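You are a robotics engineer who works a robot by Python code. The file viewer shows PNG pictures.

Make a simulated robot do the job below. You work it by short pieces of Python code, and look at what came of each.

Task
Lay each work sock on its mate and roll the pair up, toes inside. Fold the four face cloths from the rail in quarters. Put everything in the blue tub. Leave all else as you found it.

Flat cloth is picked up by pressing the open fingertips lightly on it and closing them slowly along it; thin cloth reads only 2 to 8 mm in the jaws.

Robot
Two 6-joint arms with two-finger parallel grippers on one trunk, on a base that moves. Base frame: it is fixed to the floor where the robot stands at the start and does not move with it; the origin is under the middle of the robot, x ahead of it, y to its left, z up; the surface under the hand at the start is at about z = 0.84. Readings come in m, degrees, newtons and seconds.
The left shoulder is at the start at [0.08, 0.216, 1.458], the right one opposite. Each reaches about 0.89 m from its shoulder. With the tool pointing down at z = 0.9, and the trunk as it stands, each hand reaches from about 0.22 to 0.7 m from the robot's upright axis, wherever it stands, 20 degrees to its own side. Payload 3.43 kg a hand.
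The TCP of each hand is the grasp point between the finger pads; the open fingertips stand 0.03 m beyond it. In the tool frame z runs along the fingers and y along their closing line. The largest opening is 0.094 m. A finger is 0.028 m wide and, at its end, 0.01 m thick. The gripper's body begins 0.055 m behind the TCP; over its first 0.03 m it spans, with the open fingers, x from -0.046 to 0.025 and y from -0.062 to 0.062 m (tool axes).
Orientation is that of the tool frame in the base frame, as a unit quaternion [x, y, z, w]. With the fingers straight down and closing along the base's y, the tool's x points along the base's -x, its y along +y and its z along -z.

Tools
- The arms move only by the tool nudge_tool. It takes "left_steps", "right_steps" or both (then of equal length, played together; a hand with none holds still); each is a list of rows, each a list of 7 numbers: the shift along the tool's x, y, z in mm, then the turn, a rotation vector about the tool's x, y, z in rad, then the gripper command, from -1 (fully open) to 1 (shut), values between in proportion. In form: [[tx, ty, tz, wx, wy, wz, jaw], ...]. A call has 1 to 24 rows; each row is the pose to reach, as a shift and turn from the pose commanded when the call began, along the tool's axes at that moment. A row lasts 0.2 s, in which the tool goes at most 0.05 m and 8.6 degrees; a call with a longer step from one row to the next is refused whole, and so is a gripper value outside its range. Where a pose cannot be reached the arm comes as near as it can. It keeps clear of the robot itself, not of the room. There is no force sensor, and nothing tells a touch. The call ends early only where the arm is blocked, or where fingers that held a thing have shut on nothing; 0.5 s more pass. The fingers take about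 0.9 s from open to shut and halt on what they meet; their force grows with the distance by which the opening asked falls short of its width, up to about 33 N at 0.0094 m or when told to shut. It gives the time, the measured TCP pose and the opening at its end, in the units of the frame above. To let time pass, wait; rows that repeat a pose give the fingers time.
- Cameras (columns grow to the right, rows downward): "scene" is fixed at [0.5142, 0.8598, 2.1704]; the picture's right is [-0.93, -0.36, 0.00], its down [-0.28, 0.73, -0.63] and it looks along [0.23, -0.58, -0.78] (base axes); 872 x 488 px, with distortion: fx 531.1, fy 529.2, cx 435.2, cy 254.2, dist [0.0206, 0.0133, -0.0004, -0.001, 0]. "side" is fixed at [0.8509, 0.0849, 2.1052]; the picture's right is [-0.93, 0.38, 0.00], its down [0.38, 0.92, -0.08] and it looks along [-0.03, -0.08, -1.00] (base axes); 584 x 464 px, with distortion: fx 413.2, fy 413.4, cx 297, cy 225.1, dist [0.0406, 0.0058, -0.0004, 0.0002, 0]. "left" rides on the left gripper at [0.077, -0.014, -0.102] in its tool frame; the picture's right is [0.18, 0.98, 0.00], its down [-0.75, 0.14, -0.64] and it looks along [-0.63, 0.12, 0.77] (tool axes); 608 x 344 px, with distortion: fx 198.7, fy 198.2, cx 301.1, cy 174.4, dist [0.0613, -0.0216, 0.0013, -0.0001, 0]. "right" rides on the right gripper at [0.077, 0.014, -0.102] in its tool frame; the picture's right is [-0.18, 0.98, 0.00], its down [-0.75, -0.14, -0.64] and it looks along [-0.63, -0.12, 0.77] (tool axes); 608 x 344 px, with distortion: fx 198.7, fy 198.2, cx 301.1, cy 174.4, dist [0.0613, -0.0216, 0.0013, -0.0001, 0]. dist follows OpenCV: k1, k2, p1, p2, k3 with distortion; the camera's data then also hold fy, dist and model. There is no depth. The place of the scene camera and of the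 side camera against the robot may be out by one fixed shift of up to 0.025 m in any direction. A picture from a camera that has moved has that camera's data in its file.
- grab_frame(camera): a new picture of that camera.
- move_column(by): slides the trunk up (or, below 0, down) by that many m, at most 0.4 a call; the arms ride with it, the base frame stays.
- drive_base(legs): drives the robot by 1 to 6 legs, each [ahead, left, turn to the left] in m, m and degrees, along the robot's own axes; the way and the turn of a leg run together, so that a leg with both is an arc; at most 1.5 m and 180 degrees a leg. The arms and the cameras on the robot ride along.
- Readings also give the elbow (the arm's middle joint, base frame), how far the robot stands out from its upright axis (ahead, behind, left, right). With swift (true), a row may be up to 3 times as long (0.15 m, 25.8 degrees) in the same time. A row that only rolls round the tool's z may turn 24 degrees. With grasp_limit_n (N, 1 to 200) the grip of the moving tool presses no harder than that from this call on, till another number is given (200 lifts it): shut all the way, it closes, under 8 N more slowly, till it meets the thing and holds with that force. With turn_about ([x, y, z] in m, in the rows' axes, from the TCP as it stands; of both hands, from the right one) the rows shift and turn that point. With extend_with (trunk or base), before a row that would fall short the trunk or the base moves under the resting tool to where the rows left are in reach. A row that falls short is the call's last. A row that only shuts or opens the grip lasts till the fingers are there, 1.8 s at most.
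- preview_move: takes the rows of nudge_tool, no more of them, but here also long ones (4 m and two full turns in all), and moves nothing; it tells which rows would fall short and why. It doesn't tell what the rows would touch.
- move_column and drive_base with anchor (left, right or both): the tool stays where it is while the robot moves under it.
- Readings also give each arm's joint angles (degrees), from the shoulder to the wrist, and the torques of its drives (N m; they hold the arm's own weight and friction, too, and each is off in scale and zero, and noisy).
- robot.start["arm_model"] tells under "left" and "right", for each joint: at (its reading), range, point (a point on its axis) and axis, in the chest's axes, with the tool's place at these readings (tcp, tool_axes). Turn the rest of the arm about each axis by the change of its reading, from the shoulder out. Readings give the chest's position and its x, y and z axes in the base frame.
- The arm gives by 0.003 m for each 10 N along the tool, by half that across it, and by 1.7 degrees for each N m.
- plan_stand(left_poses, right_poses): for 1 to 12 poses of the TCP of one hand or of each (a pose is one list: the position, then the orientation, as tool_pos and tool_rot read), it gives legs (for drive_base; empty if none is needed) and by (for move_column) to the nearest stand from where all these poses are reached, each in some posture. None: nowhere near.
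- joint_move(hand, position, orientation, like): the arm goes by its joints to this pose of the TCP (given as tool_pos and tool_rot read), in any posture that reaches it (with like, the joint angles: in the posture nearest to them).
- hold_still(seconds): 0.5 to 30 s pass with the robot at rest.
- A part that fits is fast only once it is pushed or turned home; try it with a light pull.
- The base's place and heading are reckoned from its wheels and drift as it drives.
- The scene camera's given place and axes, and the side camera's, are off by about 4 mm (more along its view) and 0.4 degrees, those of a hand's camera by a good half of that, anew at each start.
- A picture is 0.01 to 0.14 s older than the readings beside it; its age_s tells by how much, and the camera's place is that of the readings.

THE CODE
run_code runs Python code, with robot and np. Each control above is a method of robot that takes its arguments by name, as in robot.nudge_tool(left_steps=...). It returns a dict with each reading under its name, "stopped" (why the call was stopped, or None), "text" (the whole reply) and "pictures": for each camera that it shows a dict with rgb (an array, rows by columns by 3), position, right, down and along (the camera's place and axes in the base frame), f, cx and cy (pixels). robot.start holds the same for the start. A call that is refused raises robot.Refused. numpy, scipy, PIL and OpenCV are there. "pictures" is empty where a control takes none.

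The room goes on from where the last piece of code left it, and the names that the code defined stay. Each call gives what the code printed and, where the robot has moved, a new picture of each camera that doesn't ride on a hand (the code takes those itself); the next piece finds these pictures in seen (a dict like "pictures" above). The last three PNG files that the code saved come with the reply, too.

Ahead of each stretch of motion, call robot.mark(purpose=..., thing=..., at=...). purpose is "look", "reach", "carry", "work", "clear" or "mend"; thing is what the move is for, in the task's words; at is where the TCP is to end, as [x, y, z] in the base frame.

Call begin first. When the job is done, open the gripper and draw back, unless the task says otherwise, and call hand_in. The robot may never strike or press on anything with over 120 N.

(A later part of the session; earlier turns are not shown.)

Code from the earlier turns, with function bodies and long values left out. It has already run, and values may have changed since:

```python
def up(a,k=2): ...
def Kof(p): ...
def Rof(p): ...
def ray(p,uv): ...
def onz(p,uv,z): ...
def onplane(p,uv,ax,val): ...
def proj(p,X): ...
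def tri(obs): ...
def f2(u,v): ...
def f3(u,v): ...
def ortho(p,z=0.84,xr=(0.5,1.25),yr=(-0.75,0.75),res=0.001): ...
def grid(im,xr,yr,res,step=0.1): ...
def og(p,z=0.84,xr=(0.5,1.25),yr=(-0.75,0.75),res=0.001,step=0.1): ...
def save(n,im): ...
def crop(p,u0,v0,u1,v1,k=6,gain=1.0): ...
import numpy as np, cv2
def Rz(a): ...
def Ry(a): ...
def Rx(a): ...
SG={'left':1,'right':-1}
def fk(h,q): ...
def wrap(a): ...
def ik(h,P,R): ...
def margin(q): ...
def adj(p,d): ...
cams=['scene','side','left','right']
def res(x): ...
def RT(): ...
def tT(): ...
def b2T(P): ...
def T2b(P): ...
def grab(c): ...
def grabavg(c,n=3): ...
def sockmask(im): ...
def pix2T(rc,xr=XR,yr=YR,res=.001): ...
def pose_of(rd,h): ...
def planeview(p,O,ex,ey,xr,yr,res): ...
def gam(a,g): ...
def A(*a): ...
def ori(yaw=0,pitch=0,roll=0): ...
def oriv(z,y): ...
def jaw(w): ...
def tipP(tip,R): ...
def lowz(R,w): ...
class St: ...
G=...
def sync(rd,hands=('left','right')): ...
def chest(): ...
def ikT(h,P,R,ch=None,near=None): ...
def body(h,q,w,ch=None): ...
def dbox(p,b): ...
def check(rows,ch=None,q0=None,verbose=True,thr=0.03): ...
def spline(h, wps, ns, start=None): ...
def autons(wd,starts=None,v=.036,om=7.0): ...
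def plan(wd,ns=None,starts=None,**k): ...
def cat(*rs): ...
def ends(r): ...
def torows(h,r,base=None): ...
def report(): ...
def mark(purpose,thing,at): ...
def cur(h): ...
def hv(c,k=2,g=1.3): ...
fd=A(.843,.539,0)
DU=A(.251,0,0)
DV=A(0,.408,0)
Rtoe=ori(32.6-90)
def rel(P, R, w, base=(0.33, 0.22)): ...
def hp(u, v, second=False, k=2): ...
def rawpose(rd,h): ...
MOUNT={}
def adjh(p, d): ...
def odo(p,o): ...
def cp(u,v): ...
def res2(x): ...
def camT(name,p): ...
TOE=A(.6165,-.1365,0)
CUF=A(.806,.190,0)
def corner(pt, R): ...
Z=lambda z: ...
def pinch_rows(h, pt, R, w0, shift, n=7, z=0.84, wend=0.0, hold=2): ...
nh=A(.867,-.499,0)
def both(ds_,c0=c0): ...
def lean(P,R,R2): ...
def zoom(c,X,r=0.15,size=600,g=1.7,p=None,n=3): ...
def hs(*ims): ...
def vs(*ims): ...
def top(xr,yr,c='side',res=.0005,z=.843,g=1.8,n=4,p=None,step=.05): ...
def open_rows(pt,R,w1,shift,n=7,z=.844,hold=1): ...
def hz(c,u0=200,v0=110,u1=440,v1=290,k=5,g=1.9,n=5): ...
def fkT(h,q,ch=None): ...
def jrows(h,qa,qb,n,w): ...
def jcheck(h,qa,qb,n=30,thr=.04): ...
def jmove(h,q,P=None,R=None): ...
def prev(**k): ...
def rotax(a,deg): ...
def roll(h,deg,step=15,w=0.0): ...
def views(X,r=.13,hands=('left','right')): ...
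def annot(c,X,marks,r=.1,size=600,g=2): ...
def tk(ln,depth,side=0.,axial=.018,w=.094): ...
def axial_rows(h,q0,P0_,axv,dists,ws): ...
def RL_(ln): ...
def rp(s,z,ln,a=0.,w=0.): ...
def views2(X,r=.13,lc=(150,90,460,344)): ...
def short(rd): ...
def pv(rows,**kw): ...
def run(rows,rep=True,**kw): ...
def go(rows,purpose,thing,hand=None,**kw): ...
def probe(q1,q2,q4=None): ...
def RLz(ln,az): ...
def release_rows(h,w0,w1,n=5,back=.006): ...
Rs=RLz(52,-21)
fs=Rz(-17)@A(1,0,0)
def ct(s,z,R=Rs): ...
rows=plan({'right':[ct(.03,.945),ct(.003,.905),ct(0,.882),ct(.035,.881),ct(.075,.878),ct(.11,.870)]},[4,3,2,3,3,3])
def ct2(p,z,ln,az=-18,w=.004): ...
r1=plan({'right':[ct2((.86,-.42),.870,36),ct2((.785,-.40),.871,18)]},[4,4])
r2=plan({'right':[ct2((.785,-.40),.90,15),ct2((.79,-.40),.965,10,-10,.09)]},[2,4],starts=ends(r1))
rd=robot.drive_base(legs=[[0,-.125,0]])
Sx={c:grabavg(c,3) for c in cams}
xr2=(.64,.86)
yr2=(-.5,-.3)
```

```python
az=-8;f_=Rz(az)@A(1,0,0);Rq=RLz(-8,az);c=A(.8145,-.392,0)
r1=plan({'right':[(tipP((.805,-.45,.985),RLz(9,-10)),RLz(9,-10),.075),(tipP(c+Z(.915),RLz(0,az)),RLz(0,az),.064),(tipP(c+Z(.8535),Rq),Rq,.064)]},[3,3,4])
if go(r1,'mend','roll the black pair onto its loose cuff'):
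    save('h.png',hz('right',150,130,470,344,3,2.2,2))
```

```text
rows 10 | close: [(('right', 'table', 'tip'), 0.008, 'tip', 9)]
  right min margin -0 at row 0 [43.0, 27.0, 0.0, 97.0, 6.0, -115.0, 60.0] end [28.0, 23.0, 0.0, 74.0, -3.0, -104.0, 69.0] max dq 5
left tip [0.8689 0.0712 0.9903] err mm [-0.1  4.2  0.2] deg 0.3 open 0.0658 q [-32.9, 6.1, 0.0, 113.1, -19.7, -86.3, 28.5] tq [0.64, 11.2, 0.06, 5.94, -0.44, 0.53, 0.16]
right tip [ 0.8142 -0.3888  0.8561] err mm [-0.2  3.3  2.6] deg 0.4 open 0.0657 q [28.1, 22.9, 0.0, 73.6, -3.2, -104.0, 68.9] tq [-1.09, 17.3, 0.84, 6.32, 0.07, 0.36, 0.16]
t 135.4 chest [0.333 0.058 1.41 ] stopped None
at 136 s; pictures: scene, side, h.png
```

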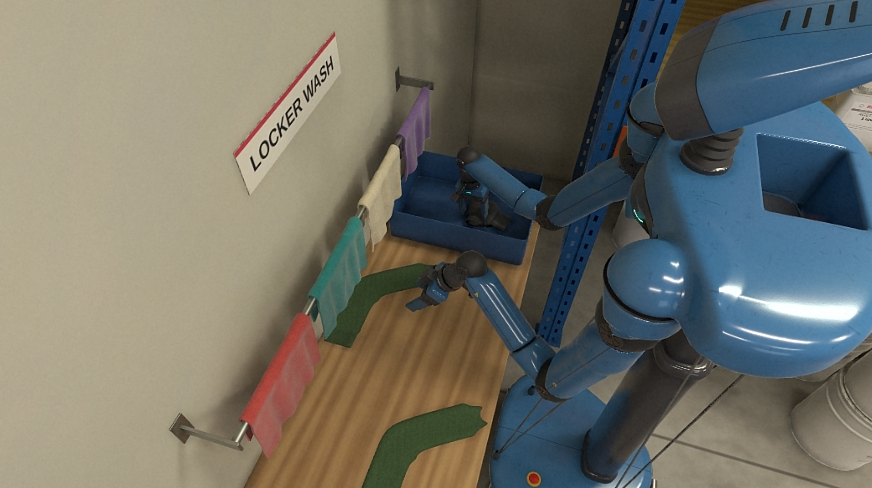

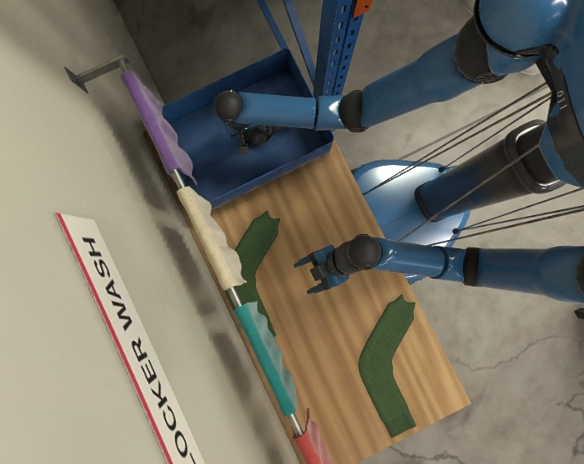

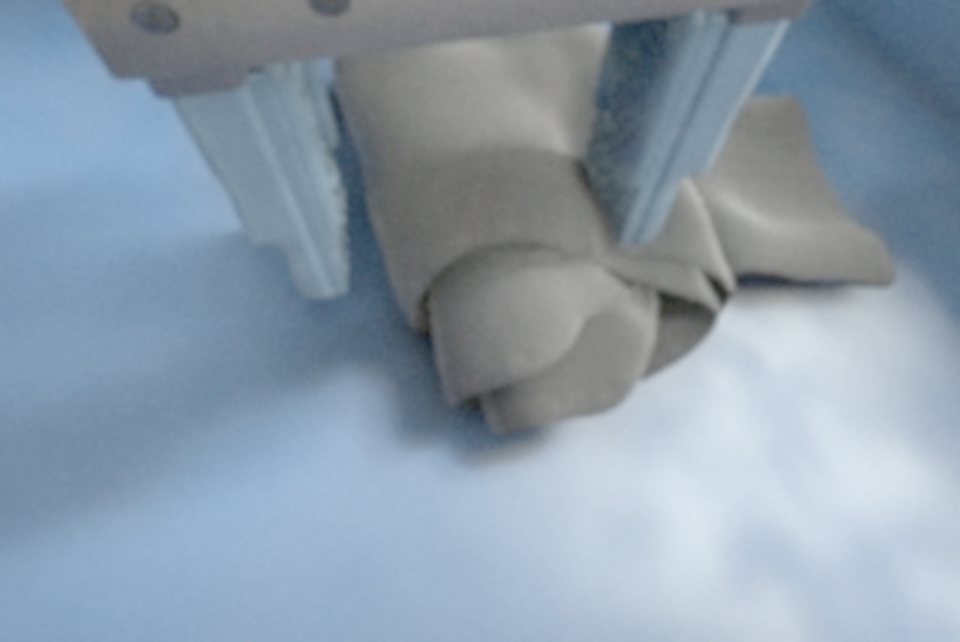

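```python
for h in SG: G.cmd[h]=(G.cmd[h][0]+A(0,.004,0),G.cmd[h][1])
P,R,_=cur('right')
r1={'right':[(P-f_*.021*np.clip((i-1)/5,0,1)+Z(.0005),R,w) for i,w in enumerate((.054,.044,.034,.024,.012,0,0,0),1)]}
mark('mend','roll the black pair onto its loose cuff',r1['right'][-1][0]);run(r1,grasp_limit_n=14)
im0=hz('right',150,130,470,344,2,2.2,1)
if G.rd['right_opening']>.01:
    rows=plan({'right':[(tipP((.80,-.39,.885),RLz(4,-8)),RLz(4,-8),0.),(tipP((.86,-.41,.93),RLz(28,-8)),RLz(28,-8),0.),(tipP((.905,-.435,.94),RLz(45,-8)),RLz(45,-8),0.)]},[3,4,3])
    if go(rows,'mend','roll the black pair onto its loose cuff'):
        views2(A(.91,-.43,.90),.12,lc=(150,90,460,344));save('h.png',im0)
```

```text
left tip [0.8682 0.0717 0.9905] err mm [-0.8  0.7  0.4] deg 0.3 open 0.0658 q [-32.9, 6.1, 0.0, 113.1, -19.7, -86.3, 28.5] tq [0.56, 11.02, 0.53, 6.99, -0.46, 0.42, 0.19]
right tip [ 0.7929 -0.3863  0.8585] err mm [-0.7 -0.9  4.5] deg 0.7 open 0.0207 q [29.0, 19.4, 0.0, 79.2, -3.5, -106.0, 67.8] tq [-0.19, 15.47, 1.08, 5.3, 0.19, 0.32, 0.05]
t 139.2 chest [0.332 0.059 1.409] stopped None
rows 10 | close: []
  right min margin 10 at row 0 [30.0, 17.0, 0.0, 83.0, -2.0, -105.0, 68.0] end [38.0, 10.0, 0.0, 95.0, 23.0, -66.0, 58.0] max dq 7
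left tip [0.869  0.0711 0.9902] err mm [-0.   0.1  0.1] deg 0.3 open 0.0658 q [-32.9, 6.1, 0.0, 113.1, -19.7, -86.3, 28.5] tq [0.42, 10.88, 0.48, 6.69, -0.43, 0.42, 0.12]
right tip [ 0.9042 -0.4353  0.9421] err mm [-0.7 -0.1  2.1] deg 0.5 open 0.0141 q [37.5, 9.8, 0.0, 95.9, 22.1, -66.3, 58.5] tq [-0.4, 15.38, 0.58, 9.36, 0.55, 0.84, 0.13]
t 142.6 chest [0.334 0.058 1.409] stopped None
at 145 s; pictures: scene, side, z.png, h.png
```

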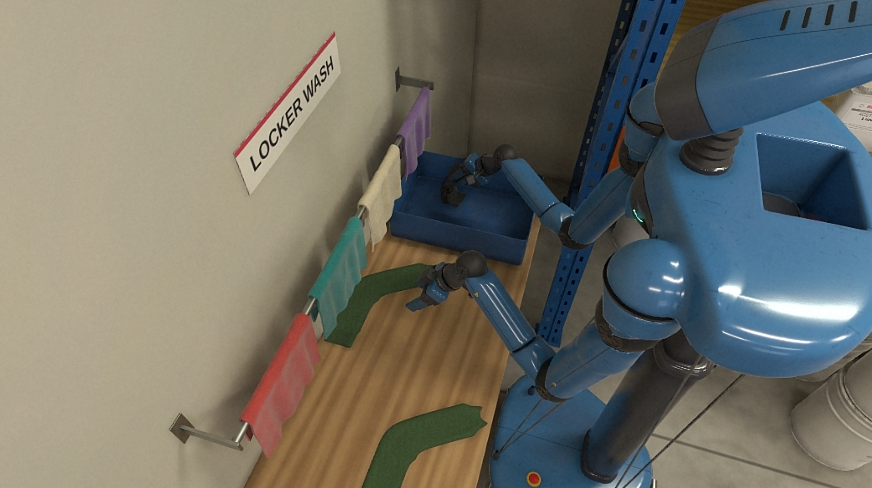

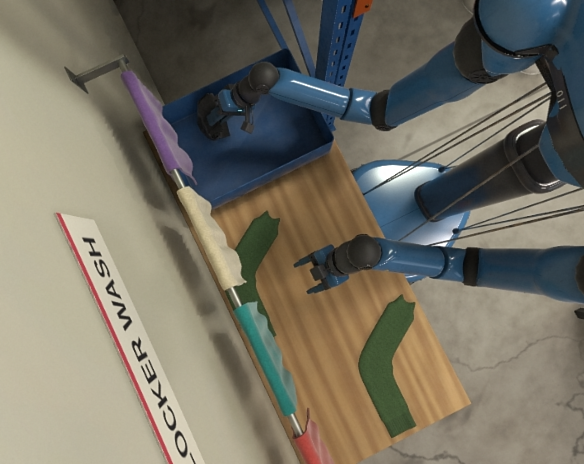

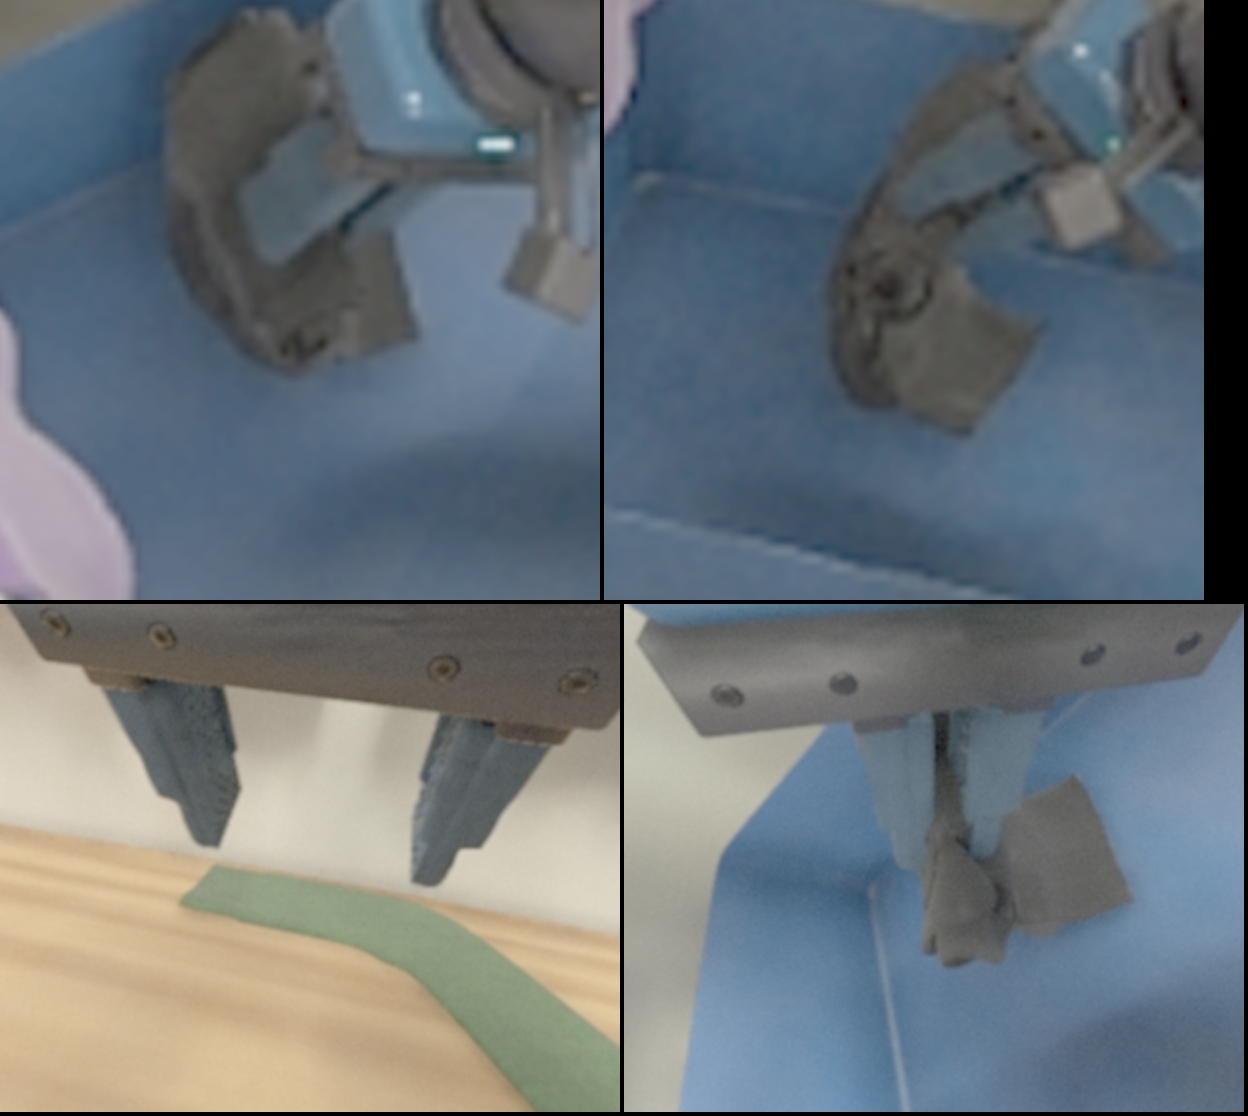

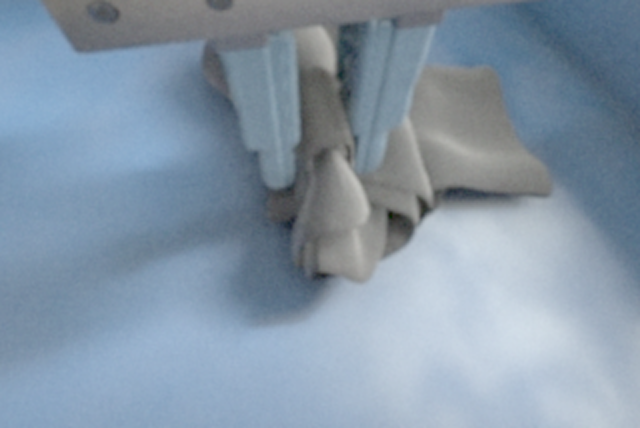

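```python
def tp(u,v,z,ln,az=-8,w=0.): R=RLz(ln,az);return (tipP((u,v,z),R),R,w)
rows=plan({'right':[tp(.96,-.448,.918,50),tp(1.005,-.455,.895,54),tp(.992,-.453,.877,56),tp(.98,-.451,.866,56)]},[3,3,2,2])
if go(rows,'mend','roll the black pair onto its loose cuff'):
    views2(A(.99,-.45,.87),.10,lc=(150,90,460,344))
```

```text
rows 10 | close: []
  right min margin 53 at row 0 [37.0, 12.0, 0.0, 90.0, 24.0, -62.0, 57.0] end [35.0, 19.0, 0.0, 64.0, 40.0, -36.0, 40.0] max dq 6
left tip [0.869  0.0712 0.9901] err mm [0.  0.2 0. ] deg 0.3 open 0.0658 q [-32.9, 6.1, 0.0, 113.1, -19.7, -86.3, 28.5] tq [0.88, 11.42, 0.73, 7.02, -0.37, 0.45, 0.13]
right tip [ 0.9798 -0.4515  0.8677] err mm [-0.3 -0.5  1.6] deg 0.5 open 0.0141 q [35.3, 18.4, 0.0, 64.1, 40.1, -36.5, 39.4] tq [0.07, 18.29, 1.0, 8.17, 0.49, 0.6, 0.18]
t 147.3 chest [0.334 0.058 1.409] stopped None
at 150 s; pictures: scene, side, z.png
```

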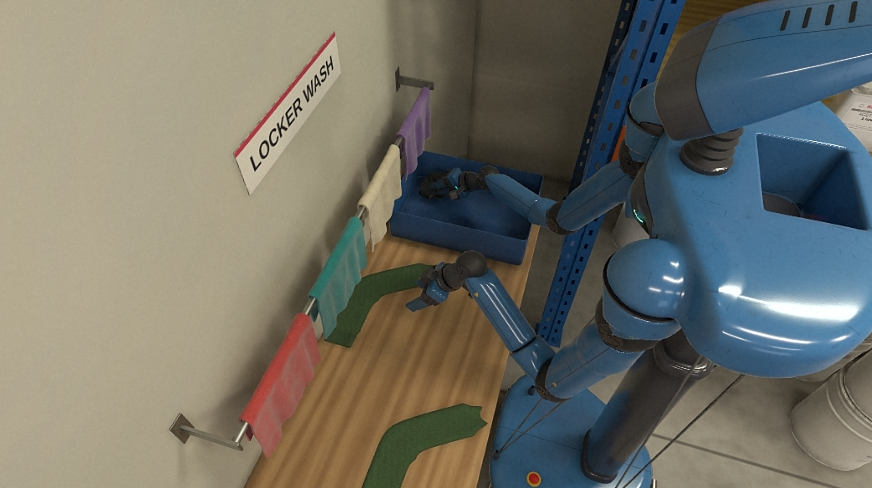

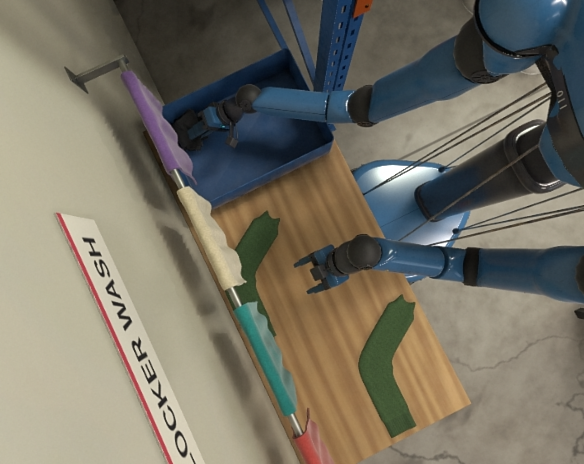

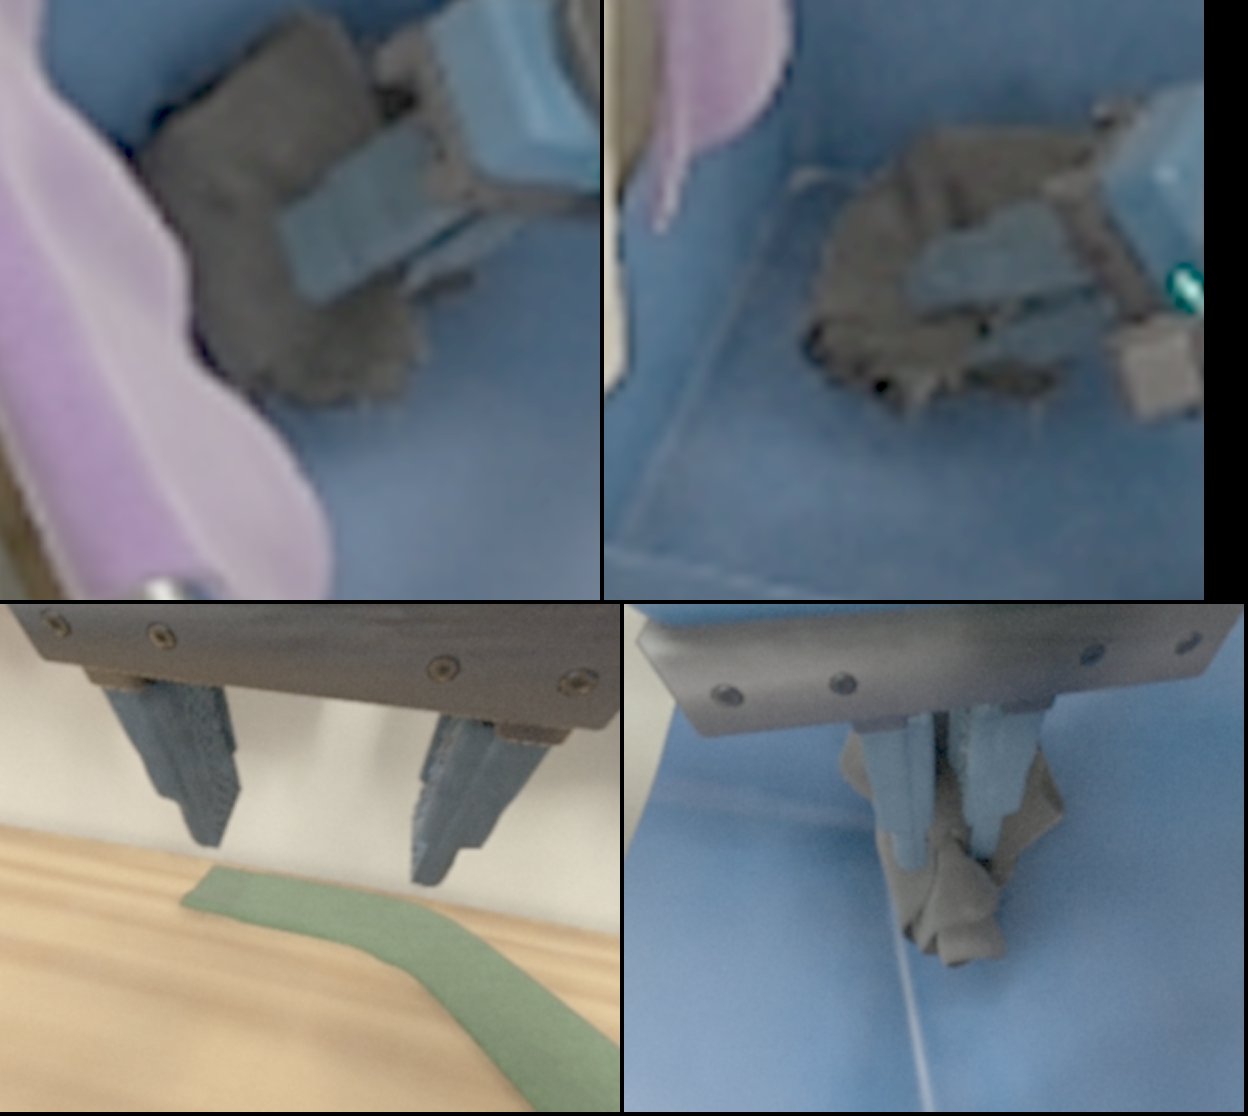

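```python
fa=Rz(-8)@A(1,0,0)
r1={'right':[(P+Z(.003),R,w) for P,R,w in release_rows('right',.014,.055,4,.004)]}
Pe,R,_=r1['right'][-1]
r2=plan({'right':[(Pe-.028*fa+Z(.006),R,.06),(Pe-.07*fa+Z(.035),RLz(50,-8),.066),(tipP((.885,-.385,1.01),RLz(32,6)),RLz(32,6),.066)]},[3,3,4],starts=ends(r1))
if go(cat(r1,r2),'clear','rolled black pair'):
    views2(A(.99,-.45,.87),.10,lc=(150,90,460,344));save('h.png',hz('right',230,150,380,300,6,2.4,3))
```

```text
rows 14 | close: []
  right min margin 19 at row 13 [34.0, 16.0, 0.0, 106.0, 20.0, -96.0, 56.0] end [34.0, 16.0, 0.0, 106.0, 20.0, -96.0, 56.0] max dq 10
left tip [0.8691 0.0709 0.9901] err mm [ 0.1 -0.1  0. ] deg 0.3 open 0.0658 q [-32.9, 6.1, 0.0, 113.1, -19.7, -86.3, 28.5] tq [0.84, 11.46, 0.86, 6.46, -0.39, 0.38, 0.15]
right tip [ 0.8843 -0.3852  1.011 ] err mm [-0.7  0.   1.1] deg 0.5 open 0.0661 q [34.2, 15.8, 0.0, 106.8, 19.7, -96.5, 56.5] tq [-0.92, 17.59, 0.8, 7.34, 0.73, 0.51, 0.02]
t 157.1 chest [0.334 0.058 1.409] stopped None
at 157 s; pictures: scene, side, z.png, h.png
```

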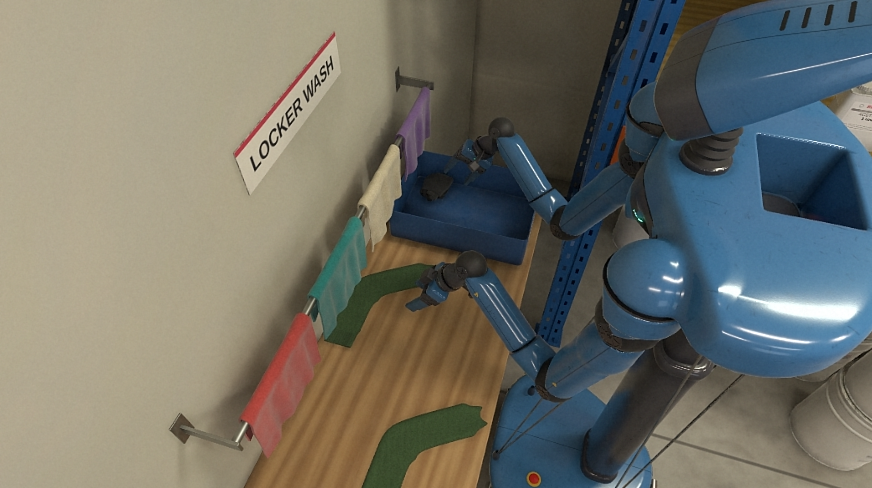

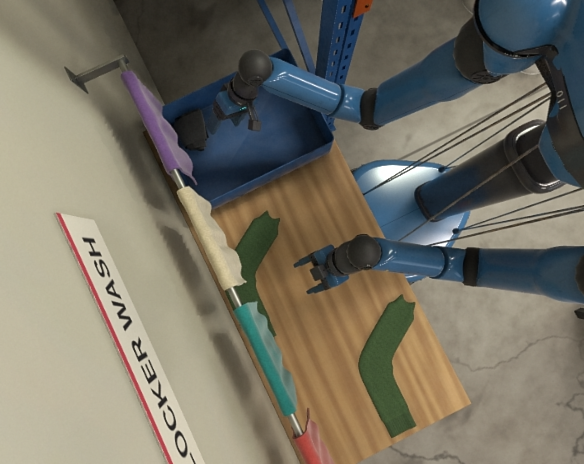

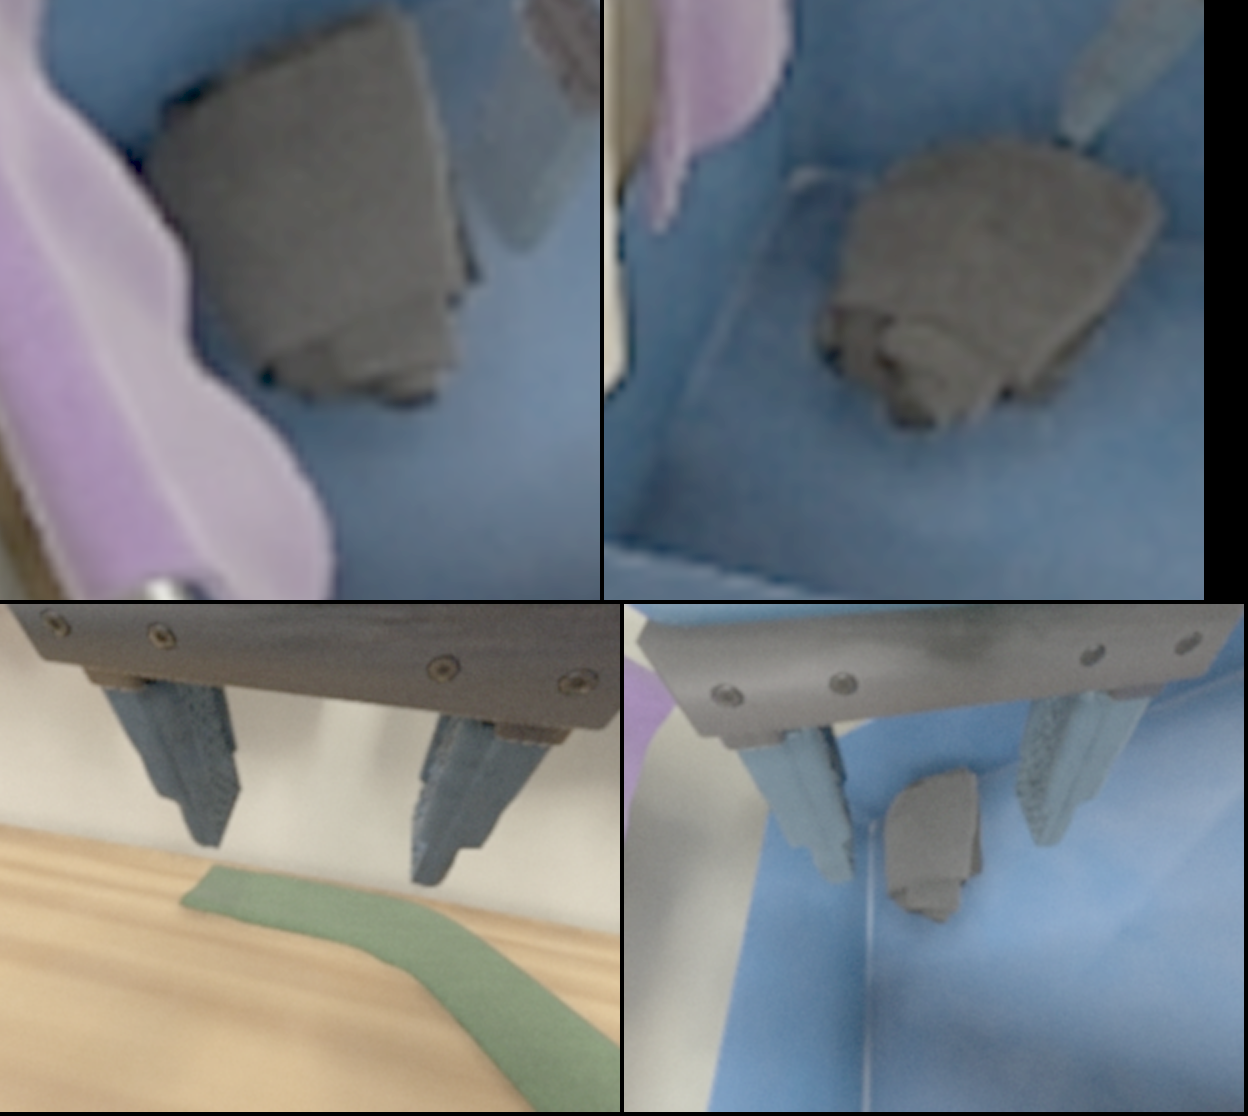

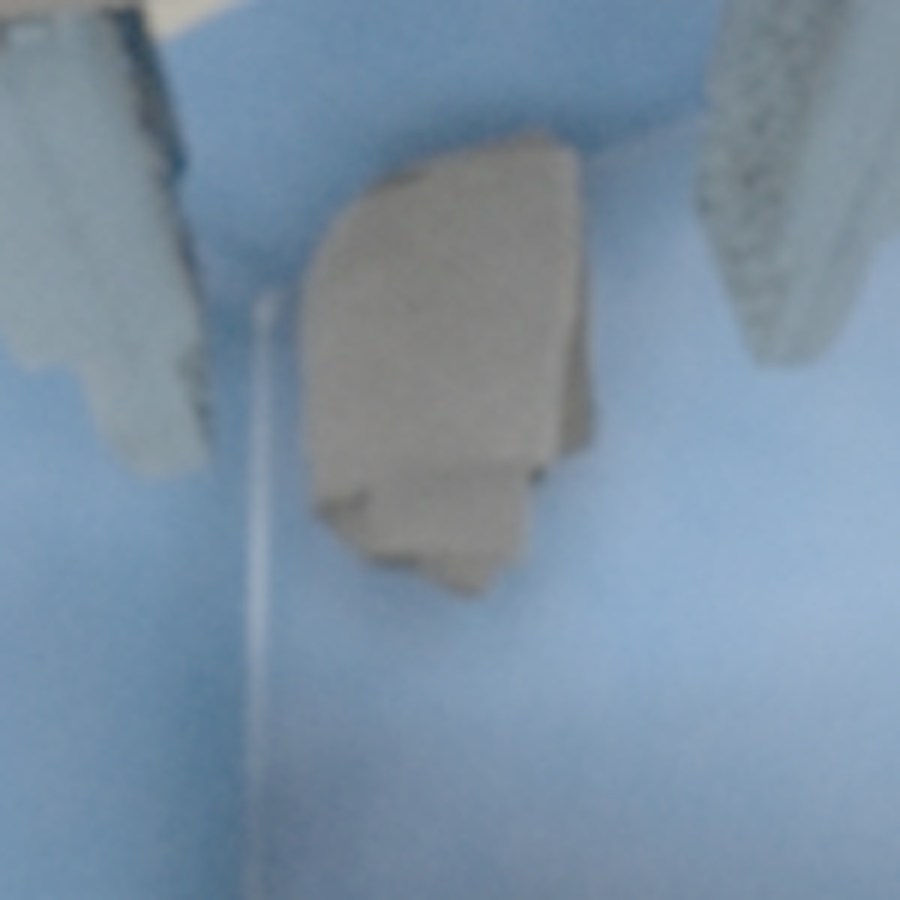

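```python
sync(G.rd)
Rl=ori(0,38);W0=.066
gl=CUF+DU+A(-.002,-.051,0);gr=TOE+DU+.052*fd
ZP=.840
wd={'left':[(corner(gl+A(-.13,-.03,.955),Rl),Rl,W0),(corner(gl+A(-.06,-.005,.905),Rl),Rl,W0),(corner(gl+A(-.004,0,.858),Rl),Rl,W0),(corner(gl+Z(ZP),Rl),Rl,W0)],
    'right':[(tipP((.885,-.22,1.0),RLz(16,22)),RLz(16,22),W0),(tipP((.895,-.125,.93),RLz(4,31)),RLz(4,31),W0),(corner(gr+Z(.858),Rtoe),Rtoe,W0),(corner(gr+Z(ZP),Rtoe),Rtoe,W0)]}
rows=plan(wd,[None,None,3,3])
if go(rows,'reach','far green work sock','right'):
    save('h.png',vs(hv('left'),hv('right')))
```

```text
rows 15 | close: [(('left', 'teal', 'arm'), 0.014, 'wrist', 11), (('left', 'table', 'tip'), -0.0, 'tip', 14), (('right', 'table', 'tip'), -0.0, 'tip', 14)]
  left min margin 30 at row 0 [-31.0, 7.0, 0.0, 112.0, -19.0, -85.0, 27.0] end [-15.0, 31.0, 0.0, 51.0, -13.0, -45.0, 21.0] max dq 10
  right min margin 3 at row 5 [7.0, 17.0, 0.0, 106.0, 7.0, -112.0, 62.0] end [-6.0, 24.0, 0.0, 69.0, -0.0, -93.0, 63.0] max dq 7
left tip [1.0662 0.1394 0.8511] err mm [0.  0.4 2.4] deg 0.2 open 0.0658 q [-14.6, 30.4, 0.0, 51.8, -12.7, -45.7, 20.7] tq [0.37, 17.04, 0.78, 5.32, -0.15, 0.2, 0.24]
right tip [ 0.9099 -0.1072  0.8424] err mm [-1.5  1.   2.4] deg 0.5 open 0.0661 q [-5.8, 23.9, 0.0, 69.9, 0.5, -93.7, 62.9] tq [-0.16, 18.62, 0.79, 7.76, 0.14, -0.19, 0.08]
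t 160.5 chest [0.333 0.058 1.41 ] stopped None
at 161 s; pictures: scene, side, h.png
```

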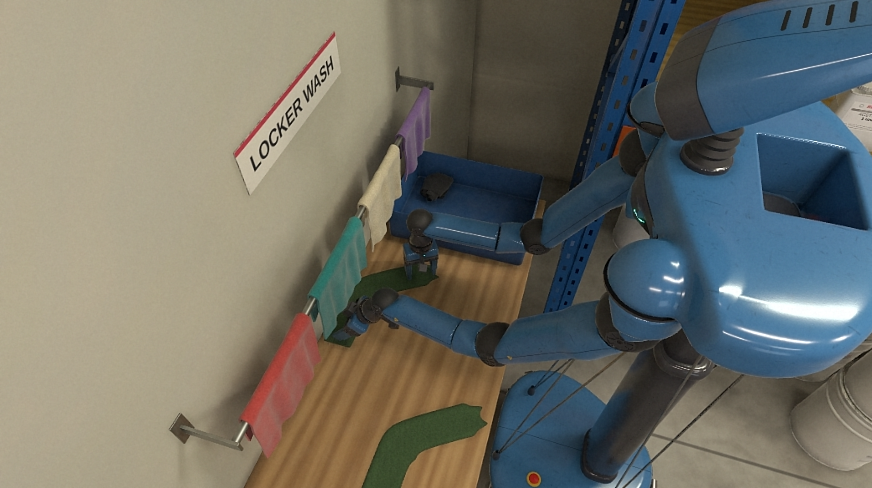

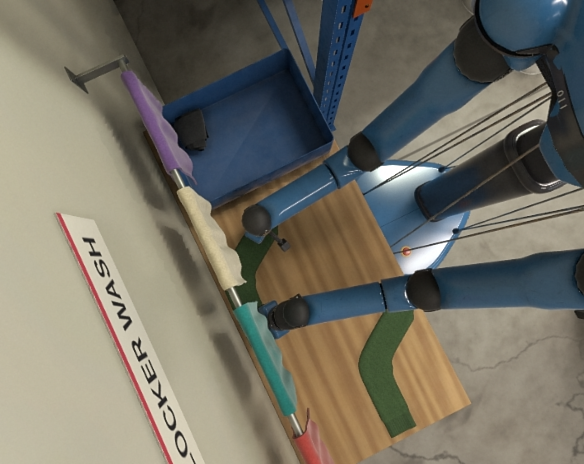

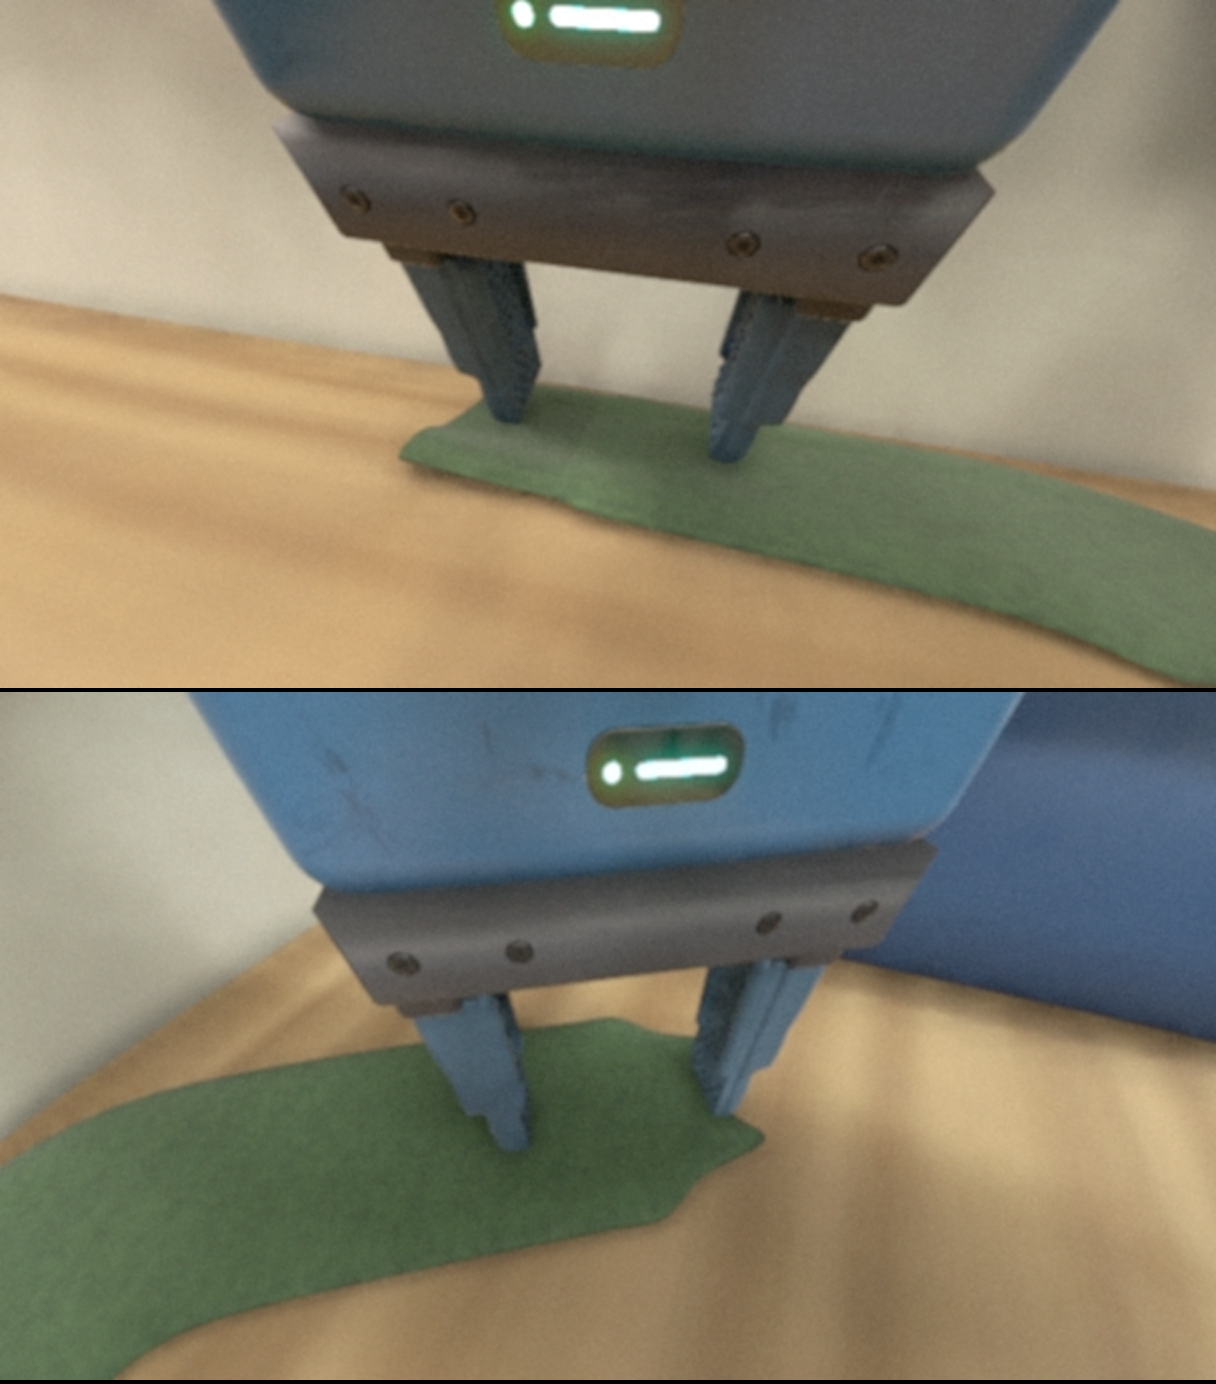

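```python
rows={'left':pinch_rows('left',gl,Rl,W0,A(0,-.029,0)),'right':pinch_rows('right',gr,Rtoe,W0,.029*fd)}
mark('reach','far green work sock',rows['left'][-1][0]);run(rows,grasp_limit_n=200)
if min(G.rd['left_opening'],G.rd['right_opening'])>.002:
    c0={h:cur(h) for h in SG};mv=DV-DU
    wd=both([(-.045,.005,.04),(-.14,.15,.09),mv+.038*nh+Z(.08)],c0)
    for i,ln in enumerate((4,12,8)):
        R2=RLz(ln,32.6);P,R,w=wd['right'][i];wd['right'][i]=(lean(P,R,R2),R2,w)
    rows=plan(wd,[3,None,None],v=.032)
    if go(rows,'carry','green work sock onto its mate','right'):
        xr=(.58,.93);yr=(.2,.65)
        save('h.png',hs(hv('left',1),hv('right',1)));save('z.png',hs(top(xr,yr,g=1.4,n=2),zoom('scene',(.77,.4,.88),.2,700,1.5,n=2)))
```

```text
left tip [1.0665 0.1109 0.8511] err mm [0.4 1.  2.4] deg 0.2 open 0.0058 q [-17.5, 32.4, 0.0, 48.3, -15.3, -45.0, 25.2] tq [0.32, 17.59, 0.72, 5.29, 0.04, 0.07, 0.11]
right tip [ 0.9343 -0.0914  0.8424] err mm [-1.6  1.4  2.4] deg 0.1 open 0.0042 q [-7.4, 29.0, 0.0, 61.7, 0.1, -90.6, 64.6] tq [-0.49, 21.03, 0.74, 6.83, 0.14, 0.18, 0.07]
t 163.0 chest [0.333 0.058 1.409] stopped None
rows 17 | close: [(('left', 'table', 'tip'), 0.015, 'tip', 0), (('right', 'table', 'tip'), 0.015, 'tip', 0)]
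  left min margin 35 at row 12 [17.0, -2.0, 0.0, 112.0, 11.0, -74.0, -17.0] end [38.0, 3.0, 0.0, 106.0, 23.0, -78.0, -37.0] max dq 8
  right min margin 10 at row 6 [-20.0, 10.0, 0.0, 104.0, 2.0, -105.0, 78.0] end [-58.0, 28.0, 0.0, 77.0, -3.0, -98.0, 114.0] max dq 8
PREVIEW right hand would fall short: row 17 (row 17: the arm would meet the robot's body; short by 0.013 m and 0.0 degrees; no clear posture reaches the last pose from here; it does with the base 0.0 m ahead and 0.3 to the left; with extend_with the robot looks for a place from which the rows are in reach)
at 164 s; pictures: scene, side
```

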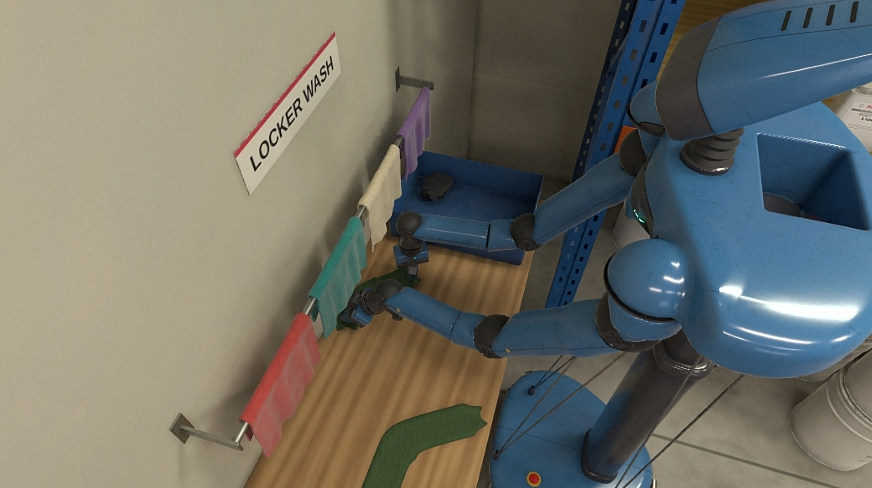

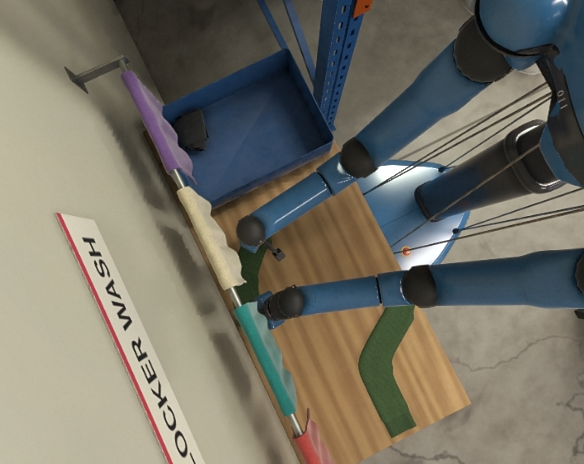

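```python
wd=both([(-.045,.005,.04),(-.13,.11,.085),mv+.038*nh+A(0,-.16,.08)],c0)
for i,ln in enumerate((4,12,8)):
    R2=RLz(ln,32.6);P,R,w=wd['right'][i];wd['right'][i]=(lean(P,R,R2),R2,w)
rows=plan(wd,[3,None,None],v=.032)
def resync():
    rd=robot.grab_frame(camera='side')
    if 'left_tool_pos' in rd: sync(rd)
    else: print('no readings')
    return rd
if go(rows,'carry','green work sock onto its mate','right'):
    mark('carry','green work sock onto its mate',c0['right'][0]+mv)
    rd=robot.drive_base(legs=[[0,.16,0]]);sync(rd);report()
    xr=(.58,.93);yr=(.2,.65)
    save('h.png',hs(hv('left',1),hv('right',1)));save('z.png',hs(top(xr,yr,g=1.4,n=2),zoom('scene',(.77,.4,.88),.2,700,1.5,n=2)))
    resync();report()
```

```text
rows 13 | close: [(('left', 'table', 'tip'), 0.015, 'tip', 0), (('right', 'table', 'tip'), 0.014, 'tip', 0)]
  left min margin 30 at row 12 [13.0, -8.0, 0.0, 117.0, 8.0, -72.0, -13.0] end [13.0, -8.0, 0.0, 117.0, 8.0, -72.0, -13.0] max dq 8
  right min margin 9 at row 12 [-45.0, 8.0, 0.0, 106.0, -2.0, -106.0, 102.0] end [-45.0, 8.0, 0.0, 106.0, -2.0, -106.0, 102.0] max dq 8
left tip [0.8482 0.3383 0.9285] err mm [ 0.3 -0.8 -0.1] deg 0.3 open 0.0058 q [12.7, -8.4, 0.0, 117.4, 7.8, -71.9, -12.4] tq [0.43, 7.8, 0.38, 7.21, 0.02, 0.48, 0.12]
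right tip [0.7157 0.1356 0.9217] err mm [-1.9 -0.6  1.7] deg 0.4 open 0.0042 q [-45.2, 7.8, 0.0, 106.9, -1.6, -106.9, 101.6] tq [0.31, 13.72, 0.64, 8.05, 0.18, 0.18, -0.01]
t 170.8 chest [0.334 0.058 1.409] stopped None
left tip [0.8475 0.497  0.9295] err mm [0. 0. 0.] deg 0.0 open 0.0058 q [12.7, -8.4, 0.0, 117.4, 7.8, -71.9, -12.4] tq [0.23, 6.79, 0.29, 6.9, -0.04, 0.52, 0.16]
right tip [0.7153 0.2939 0.9221] err mm [0. 0. 0.] deg 0.0 open 0.0042 q [-45.2, 7.8, 0.0, 107.0, -1.6, -106.9, 101.6] tq [-0.29, 13.54, 1.0, 8.42, 0.2, 0.29, 0.02]
t 172.8 chest [0.333 0.215 1.409] stopped None
no readings
left tip [0.8475 0.497  0.9295] err mm [0. 0. 0.] deg 0.0 open 0.0058 q [12.7, -8.4, 0.0, 117.4, 7.8, -71.9, -12.4] tq [0.23, 6.79, 0.29, 6.9, -0.04, 0.52, 0.16]
right tip [0.7153 0.2939 0.9221] err mm [0. 0. 0.] deg 0.0 open 0.0042 q [-45.2, 7.8, 0.0, 107.0, -1.6, -106.9, 101.6] tq [-0.29, 13.54, 1.0, 8.42, 0.2, 0.29, 0.02]
t 172.8 chest [0.333 0.215 1.409] stopped None
at 173 s; pictures: scene, side, h.png, z.png
```

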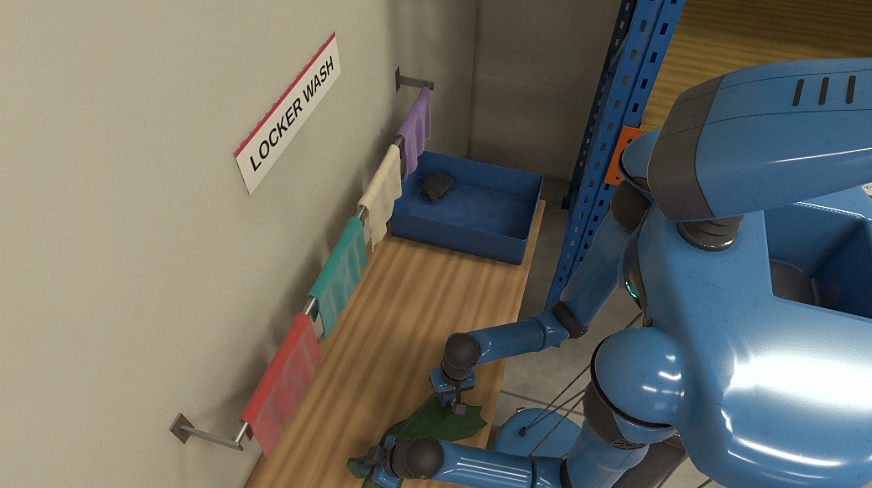

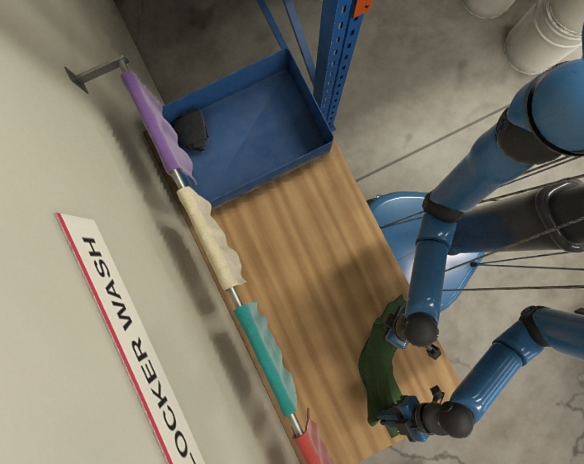

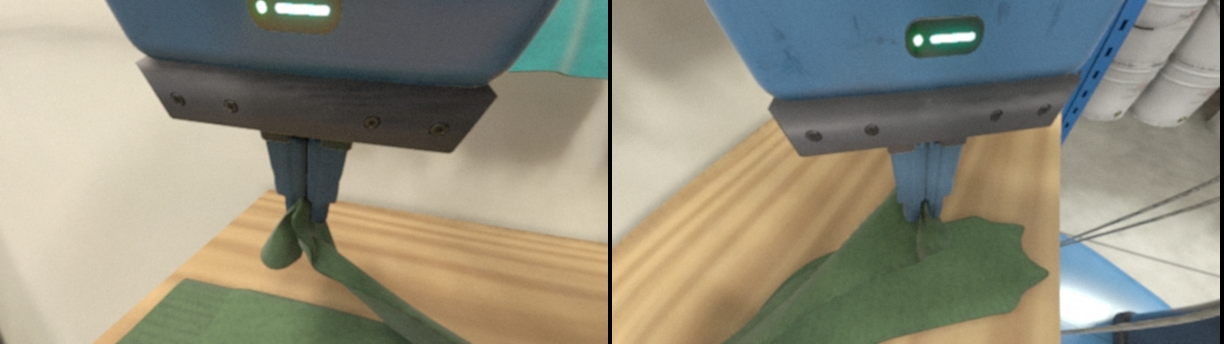

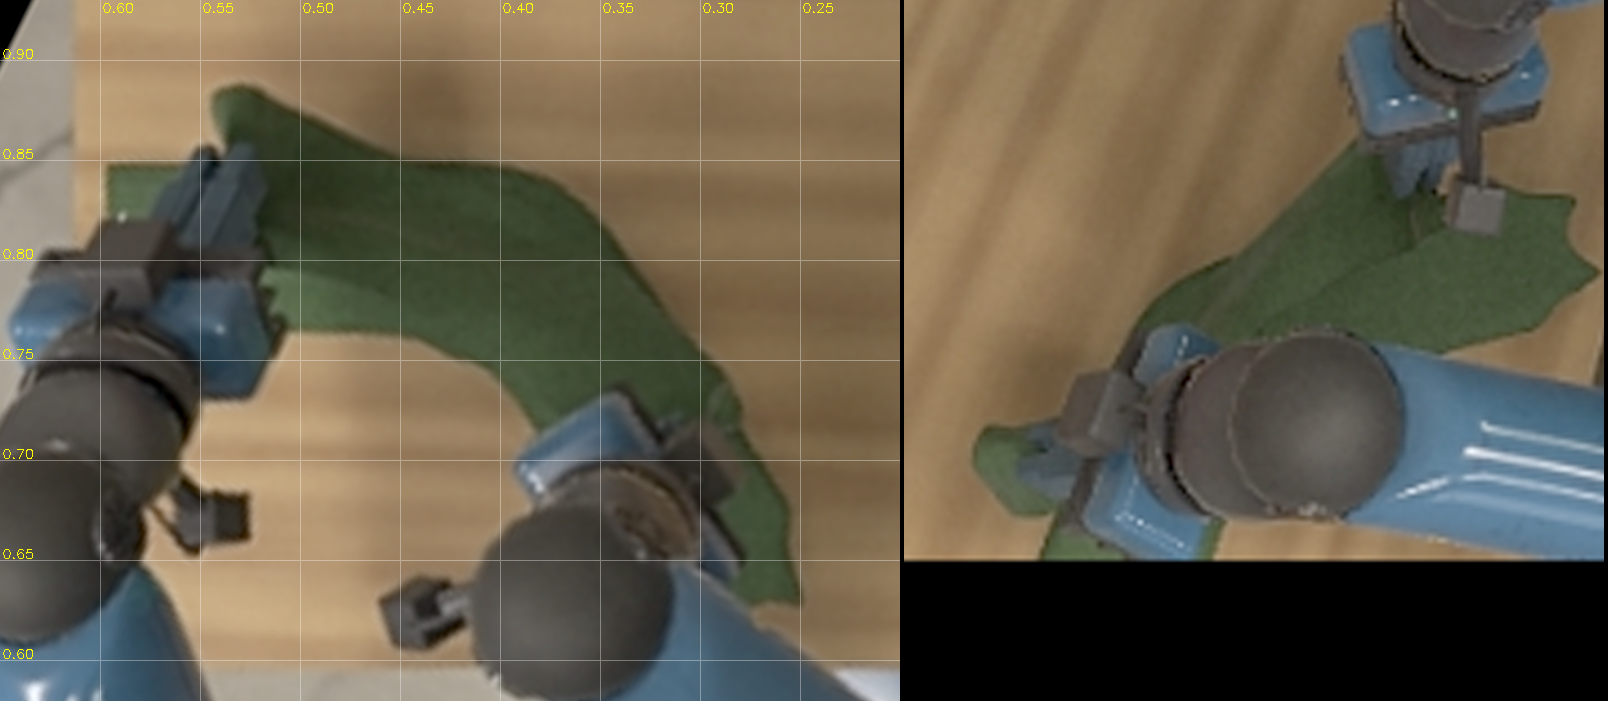

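```python
def settle():
    p=robot.grab_frame(camera='right')['pictures']['right'];P,R=rawpose(G.rd,'right');d=RT()@(np.array(p['position'])-(P+R@MOUNT['right'][0]));d[2]=0
    for h in SG:G.cmd[h]=(G.cmd[h][0]+d,G.cmd[h][1])
    print('settled by',d.round(4))
settle()
wd=both([mv+.038*nh+Z(.052),mv+.013*nh+Z(.021),mv+Z(.0035)],c0)
for i,ln in enumerate((6,3)):
    R2=RLz(ln,32.6);P,R,w=wd['right'][i];wd['right'][i]=(lean(P,R,R2),R2,w)
r1=plan(wd,[2,3,3])
def open_rows(pt,R,w1,shift,n=7,z=.8435,hold=2,lag=1.6):
    out=[]
    for i in range(1,n+hold+1):
        w=min(.006+(w1-.006)*i/n,w1);f=np.clip((i-lag)/n,0,1);p=np.array(pt,float)+f*np.array(shift);p[2]=z
        out.append((corner(p,R),R,w))
    return out
r2={'left':open_rows(gl+mv+A(0,-.029,0),Rl,W0,A(0,.029,0),z=.843),'right':open_rows(gr+mv+.029*fd,Rtoe,W0,-.029*fd)}
if go(cat(r1,r2),'carry','green work sock onto its mate','right'):
    save('h.png',vs(hv('left'),hv('right')));save('z.png',hs(top(xr,yr,g=1.4,n=2),zoom('scene',(.77,.4,.88),.2,700,1.5,n=2)))
```

```text
settled by [-0.0004  0.002   0.    ]
rows 17 | close: [(('left', 'table', 'tip'), 0.003, 'tip', 16), (('right', 'table', 'tip'), 0.003, 'tip', 8)]
  left min margin 32 at row 0 [13.0, -9.0, 0.0, 115.0, 8.0, -69.0, -13.0] end [24.0, -12.0, 0.0, 106.0, 17.0, -60.0, -28.0] max dq 2
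  right min margin 10 at row 0 [-45.0, 8.0, 0.0, 104.0, -1.0, -105.0, 102.0] end [-51.0, 5.0, 0.0, 96.0, -0.0, -101.0, 108.0] max dq 3
left tip [0.8152 0.546  0.8526] err mm [ 0.  -0.7  0.8] deg 0.5 open 0.0658 q [24.3, -12.0, 0.0, 106.8, 17.5, -60.3, -28.2] tq [1.39, 4.52, 0.71, 5.03, -0.45, 0.13, 0.12]
right tip [0.6605 0.3002 0.8438] err mm [0.1 0.5 0.3] deg 0.3 open 0.0658 q [-50.3, 4.9, 0.0, 96.6, 0.0, -101.3, 107.6] tq [0.19, 10.4, 0.78, 6.66, 0.2, -0.56, 0.04]
t 182.0 chest [0.333 0.218 1.409] stopped None
at 182 s; pictures: scene, side, h.png, z.png
```

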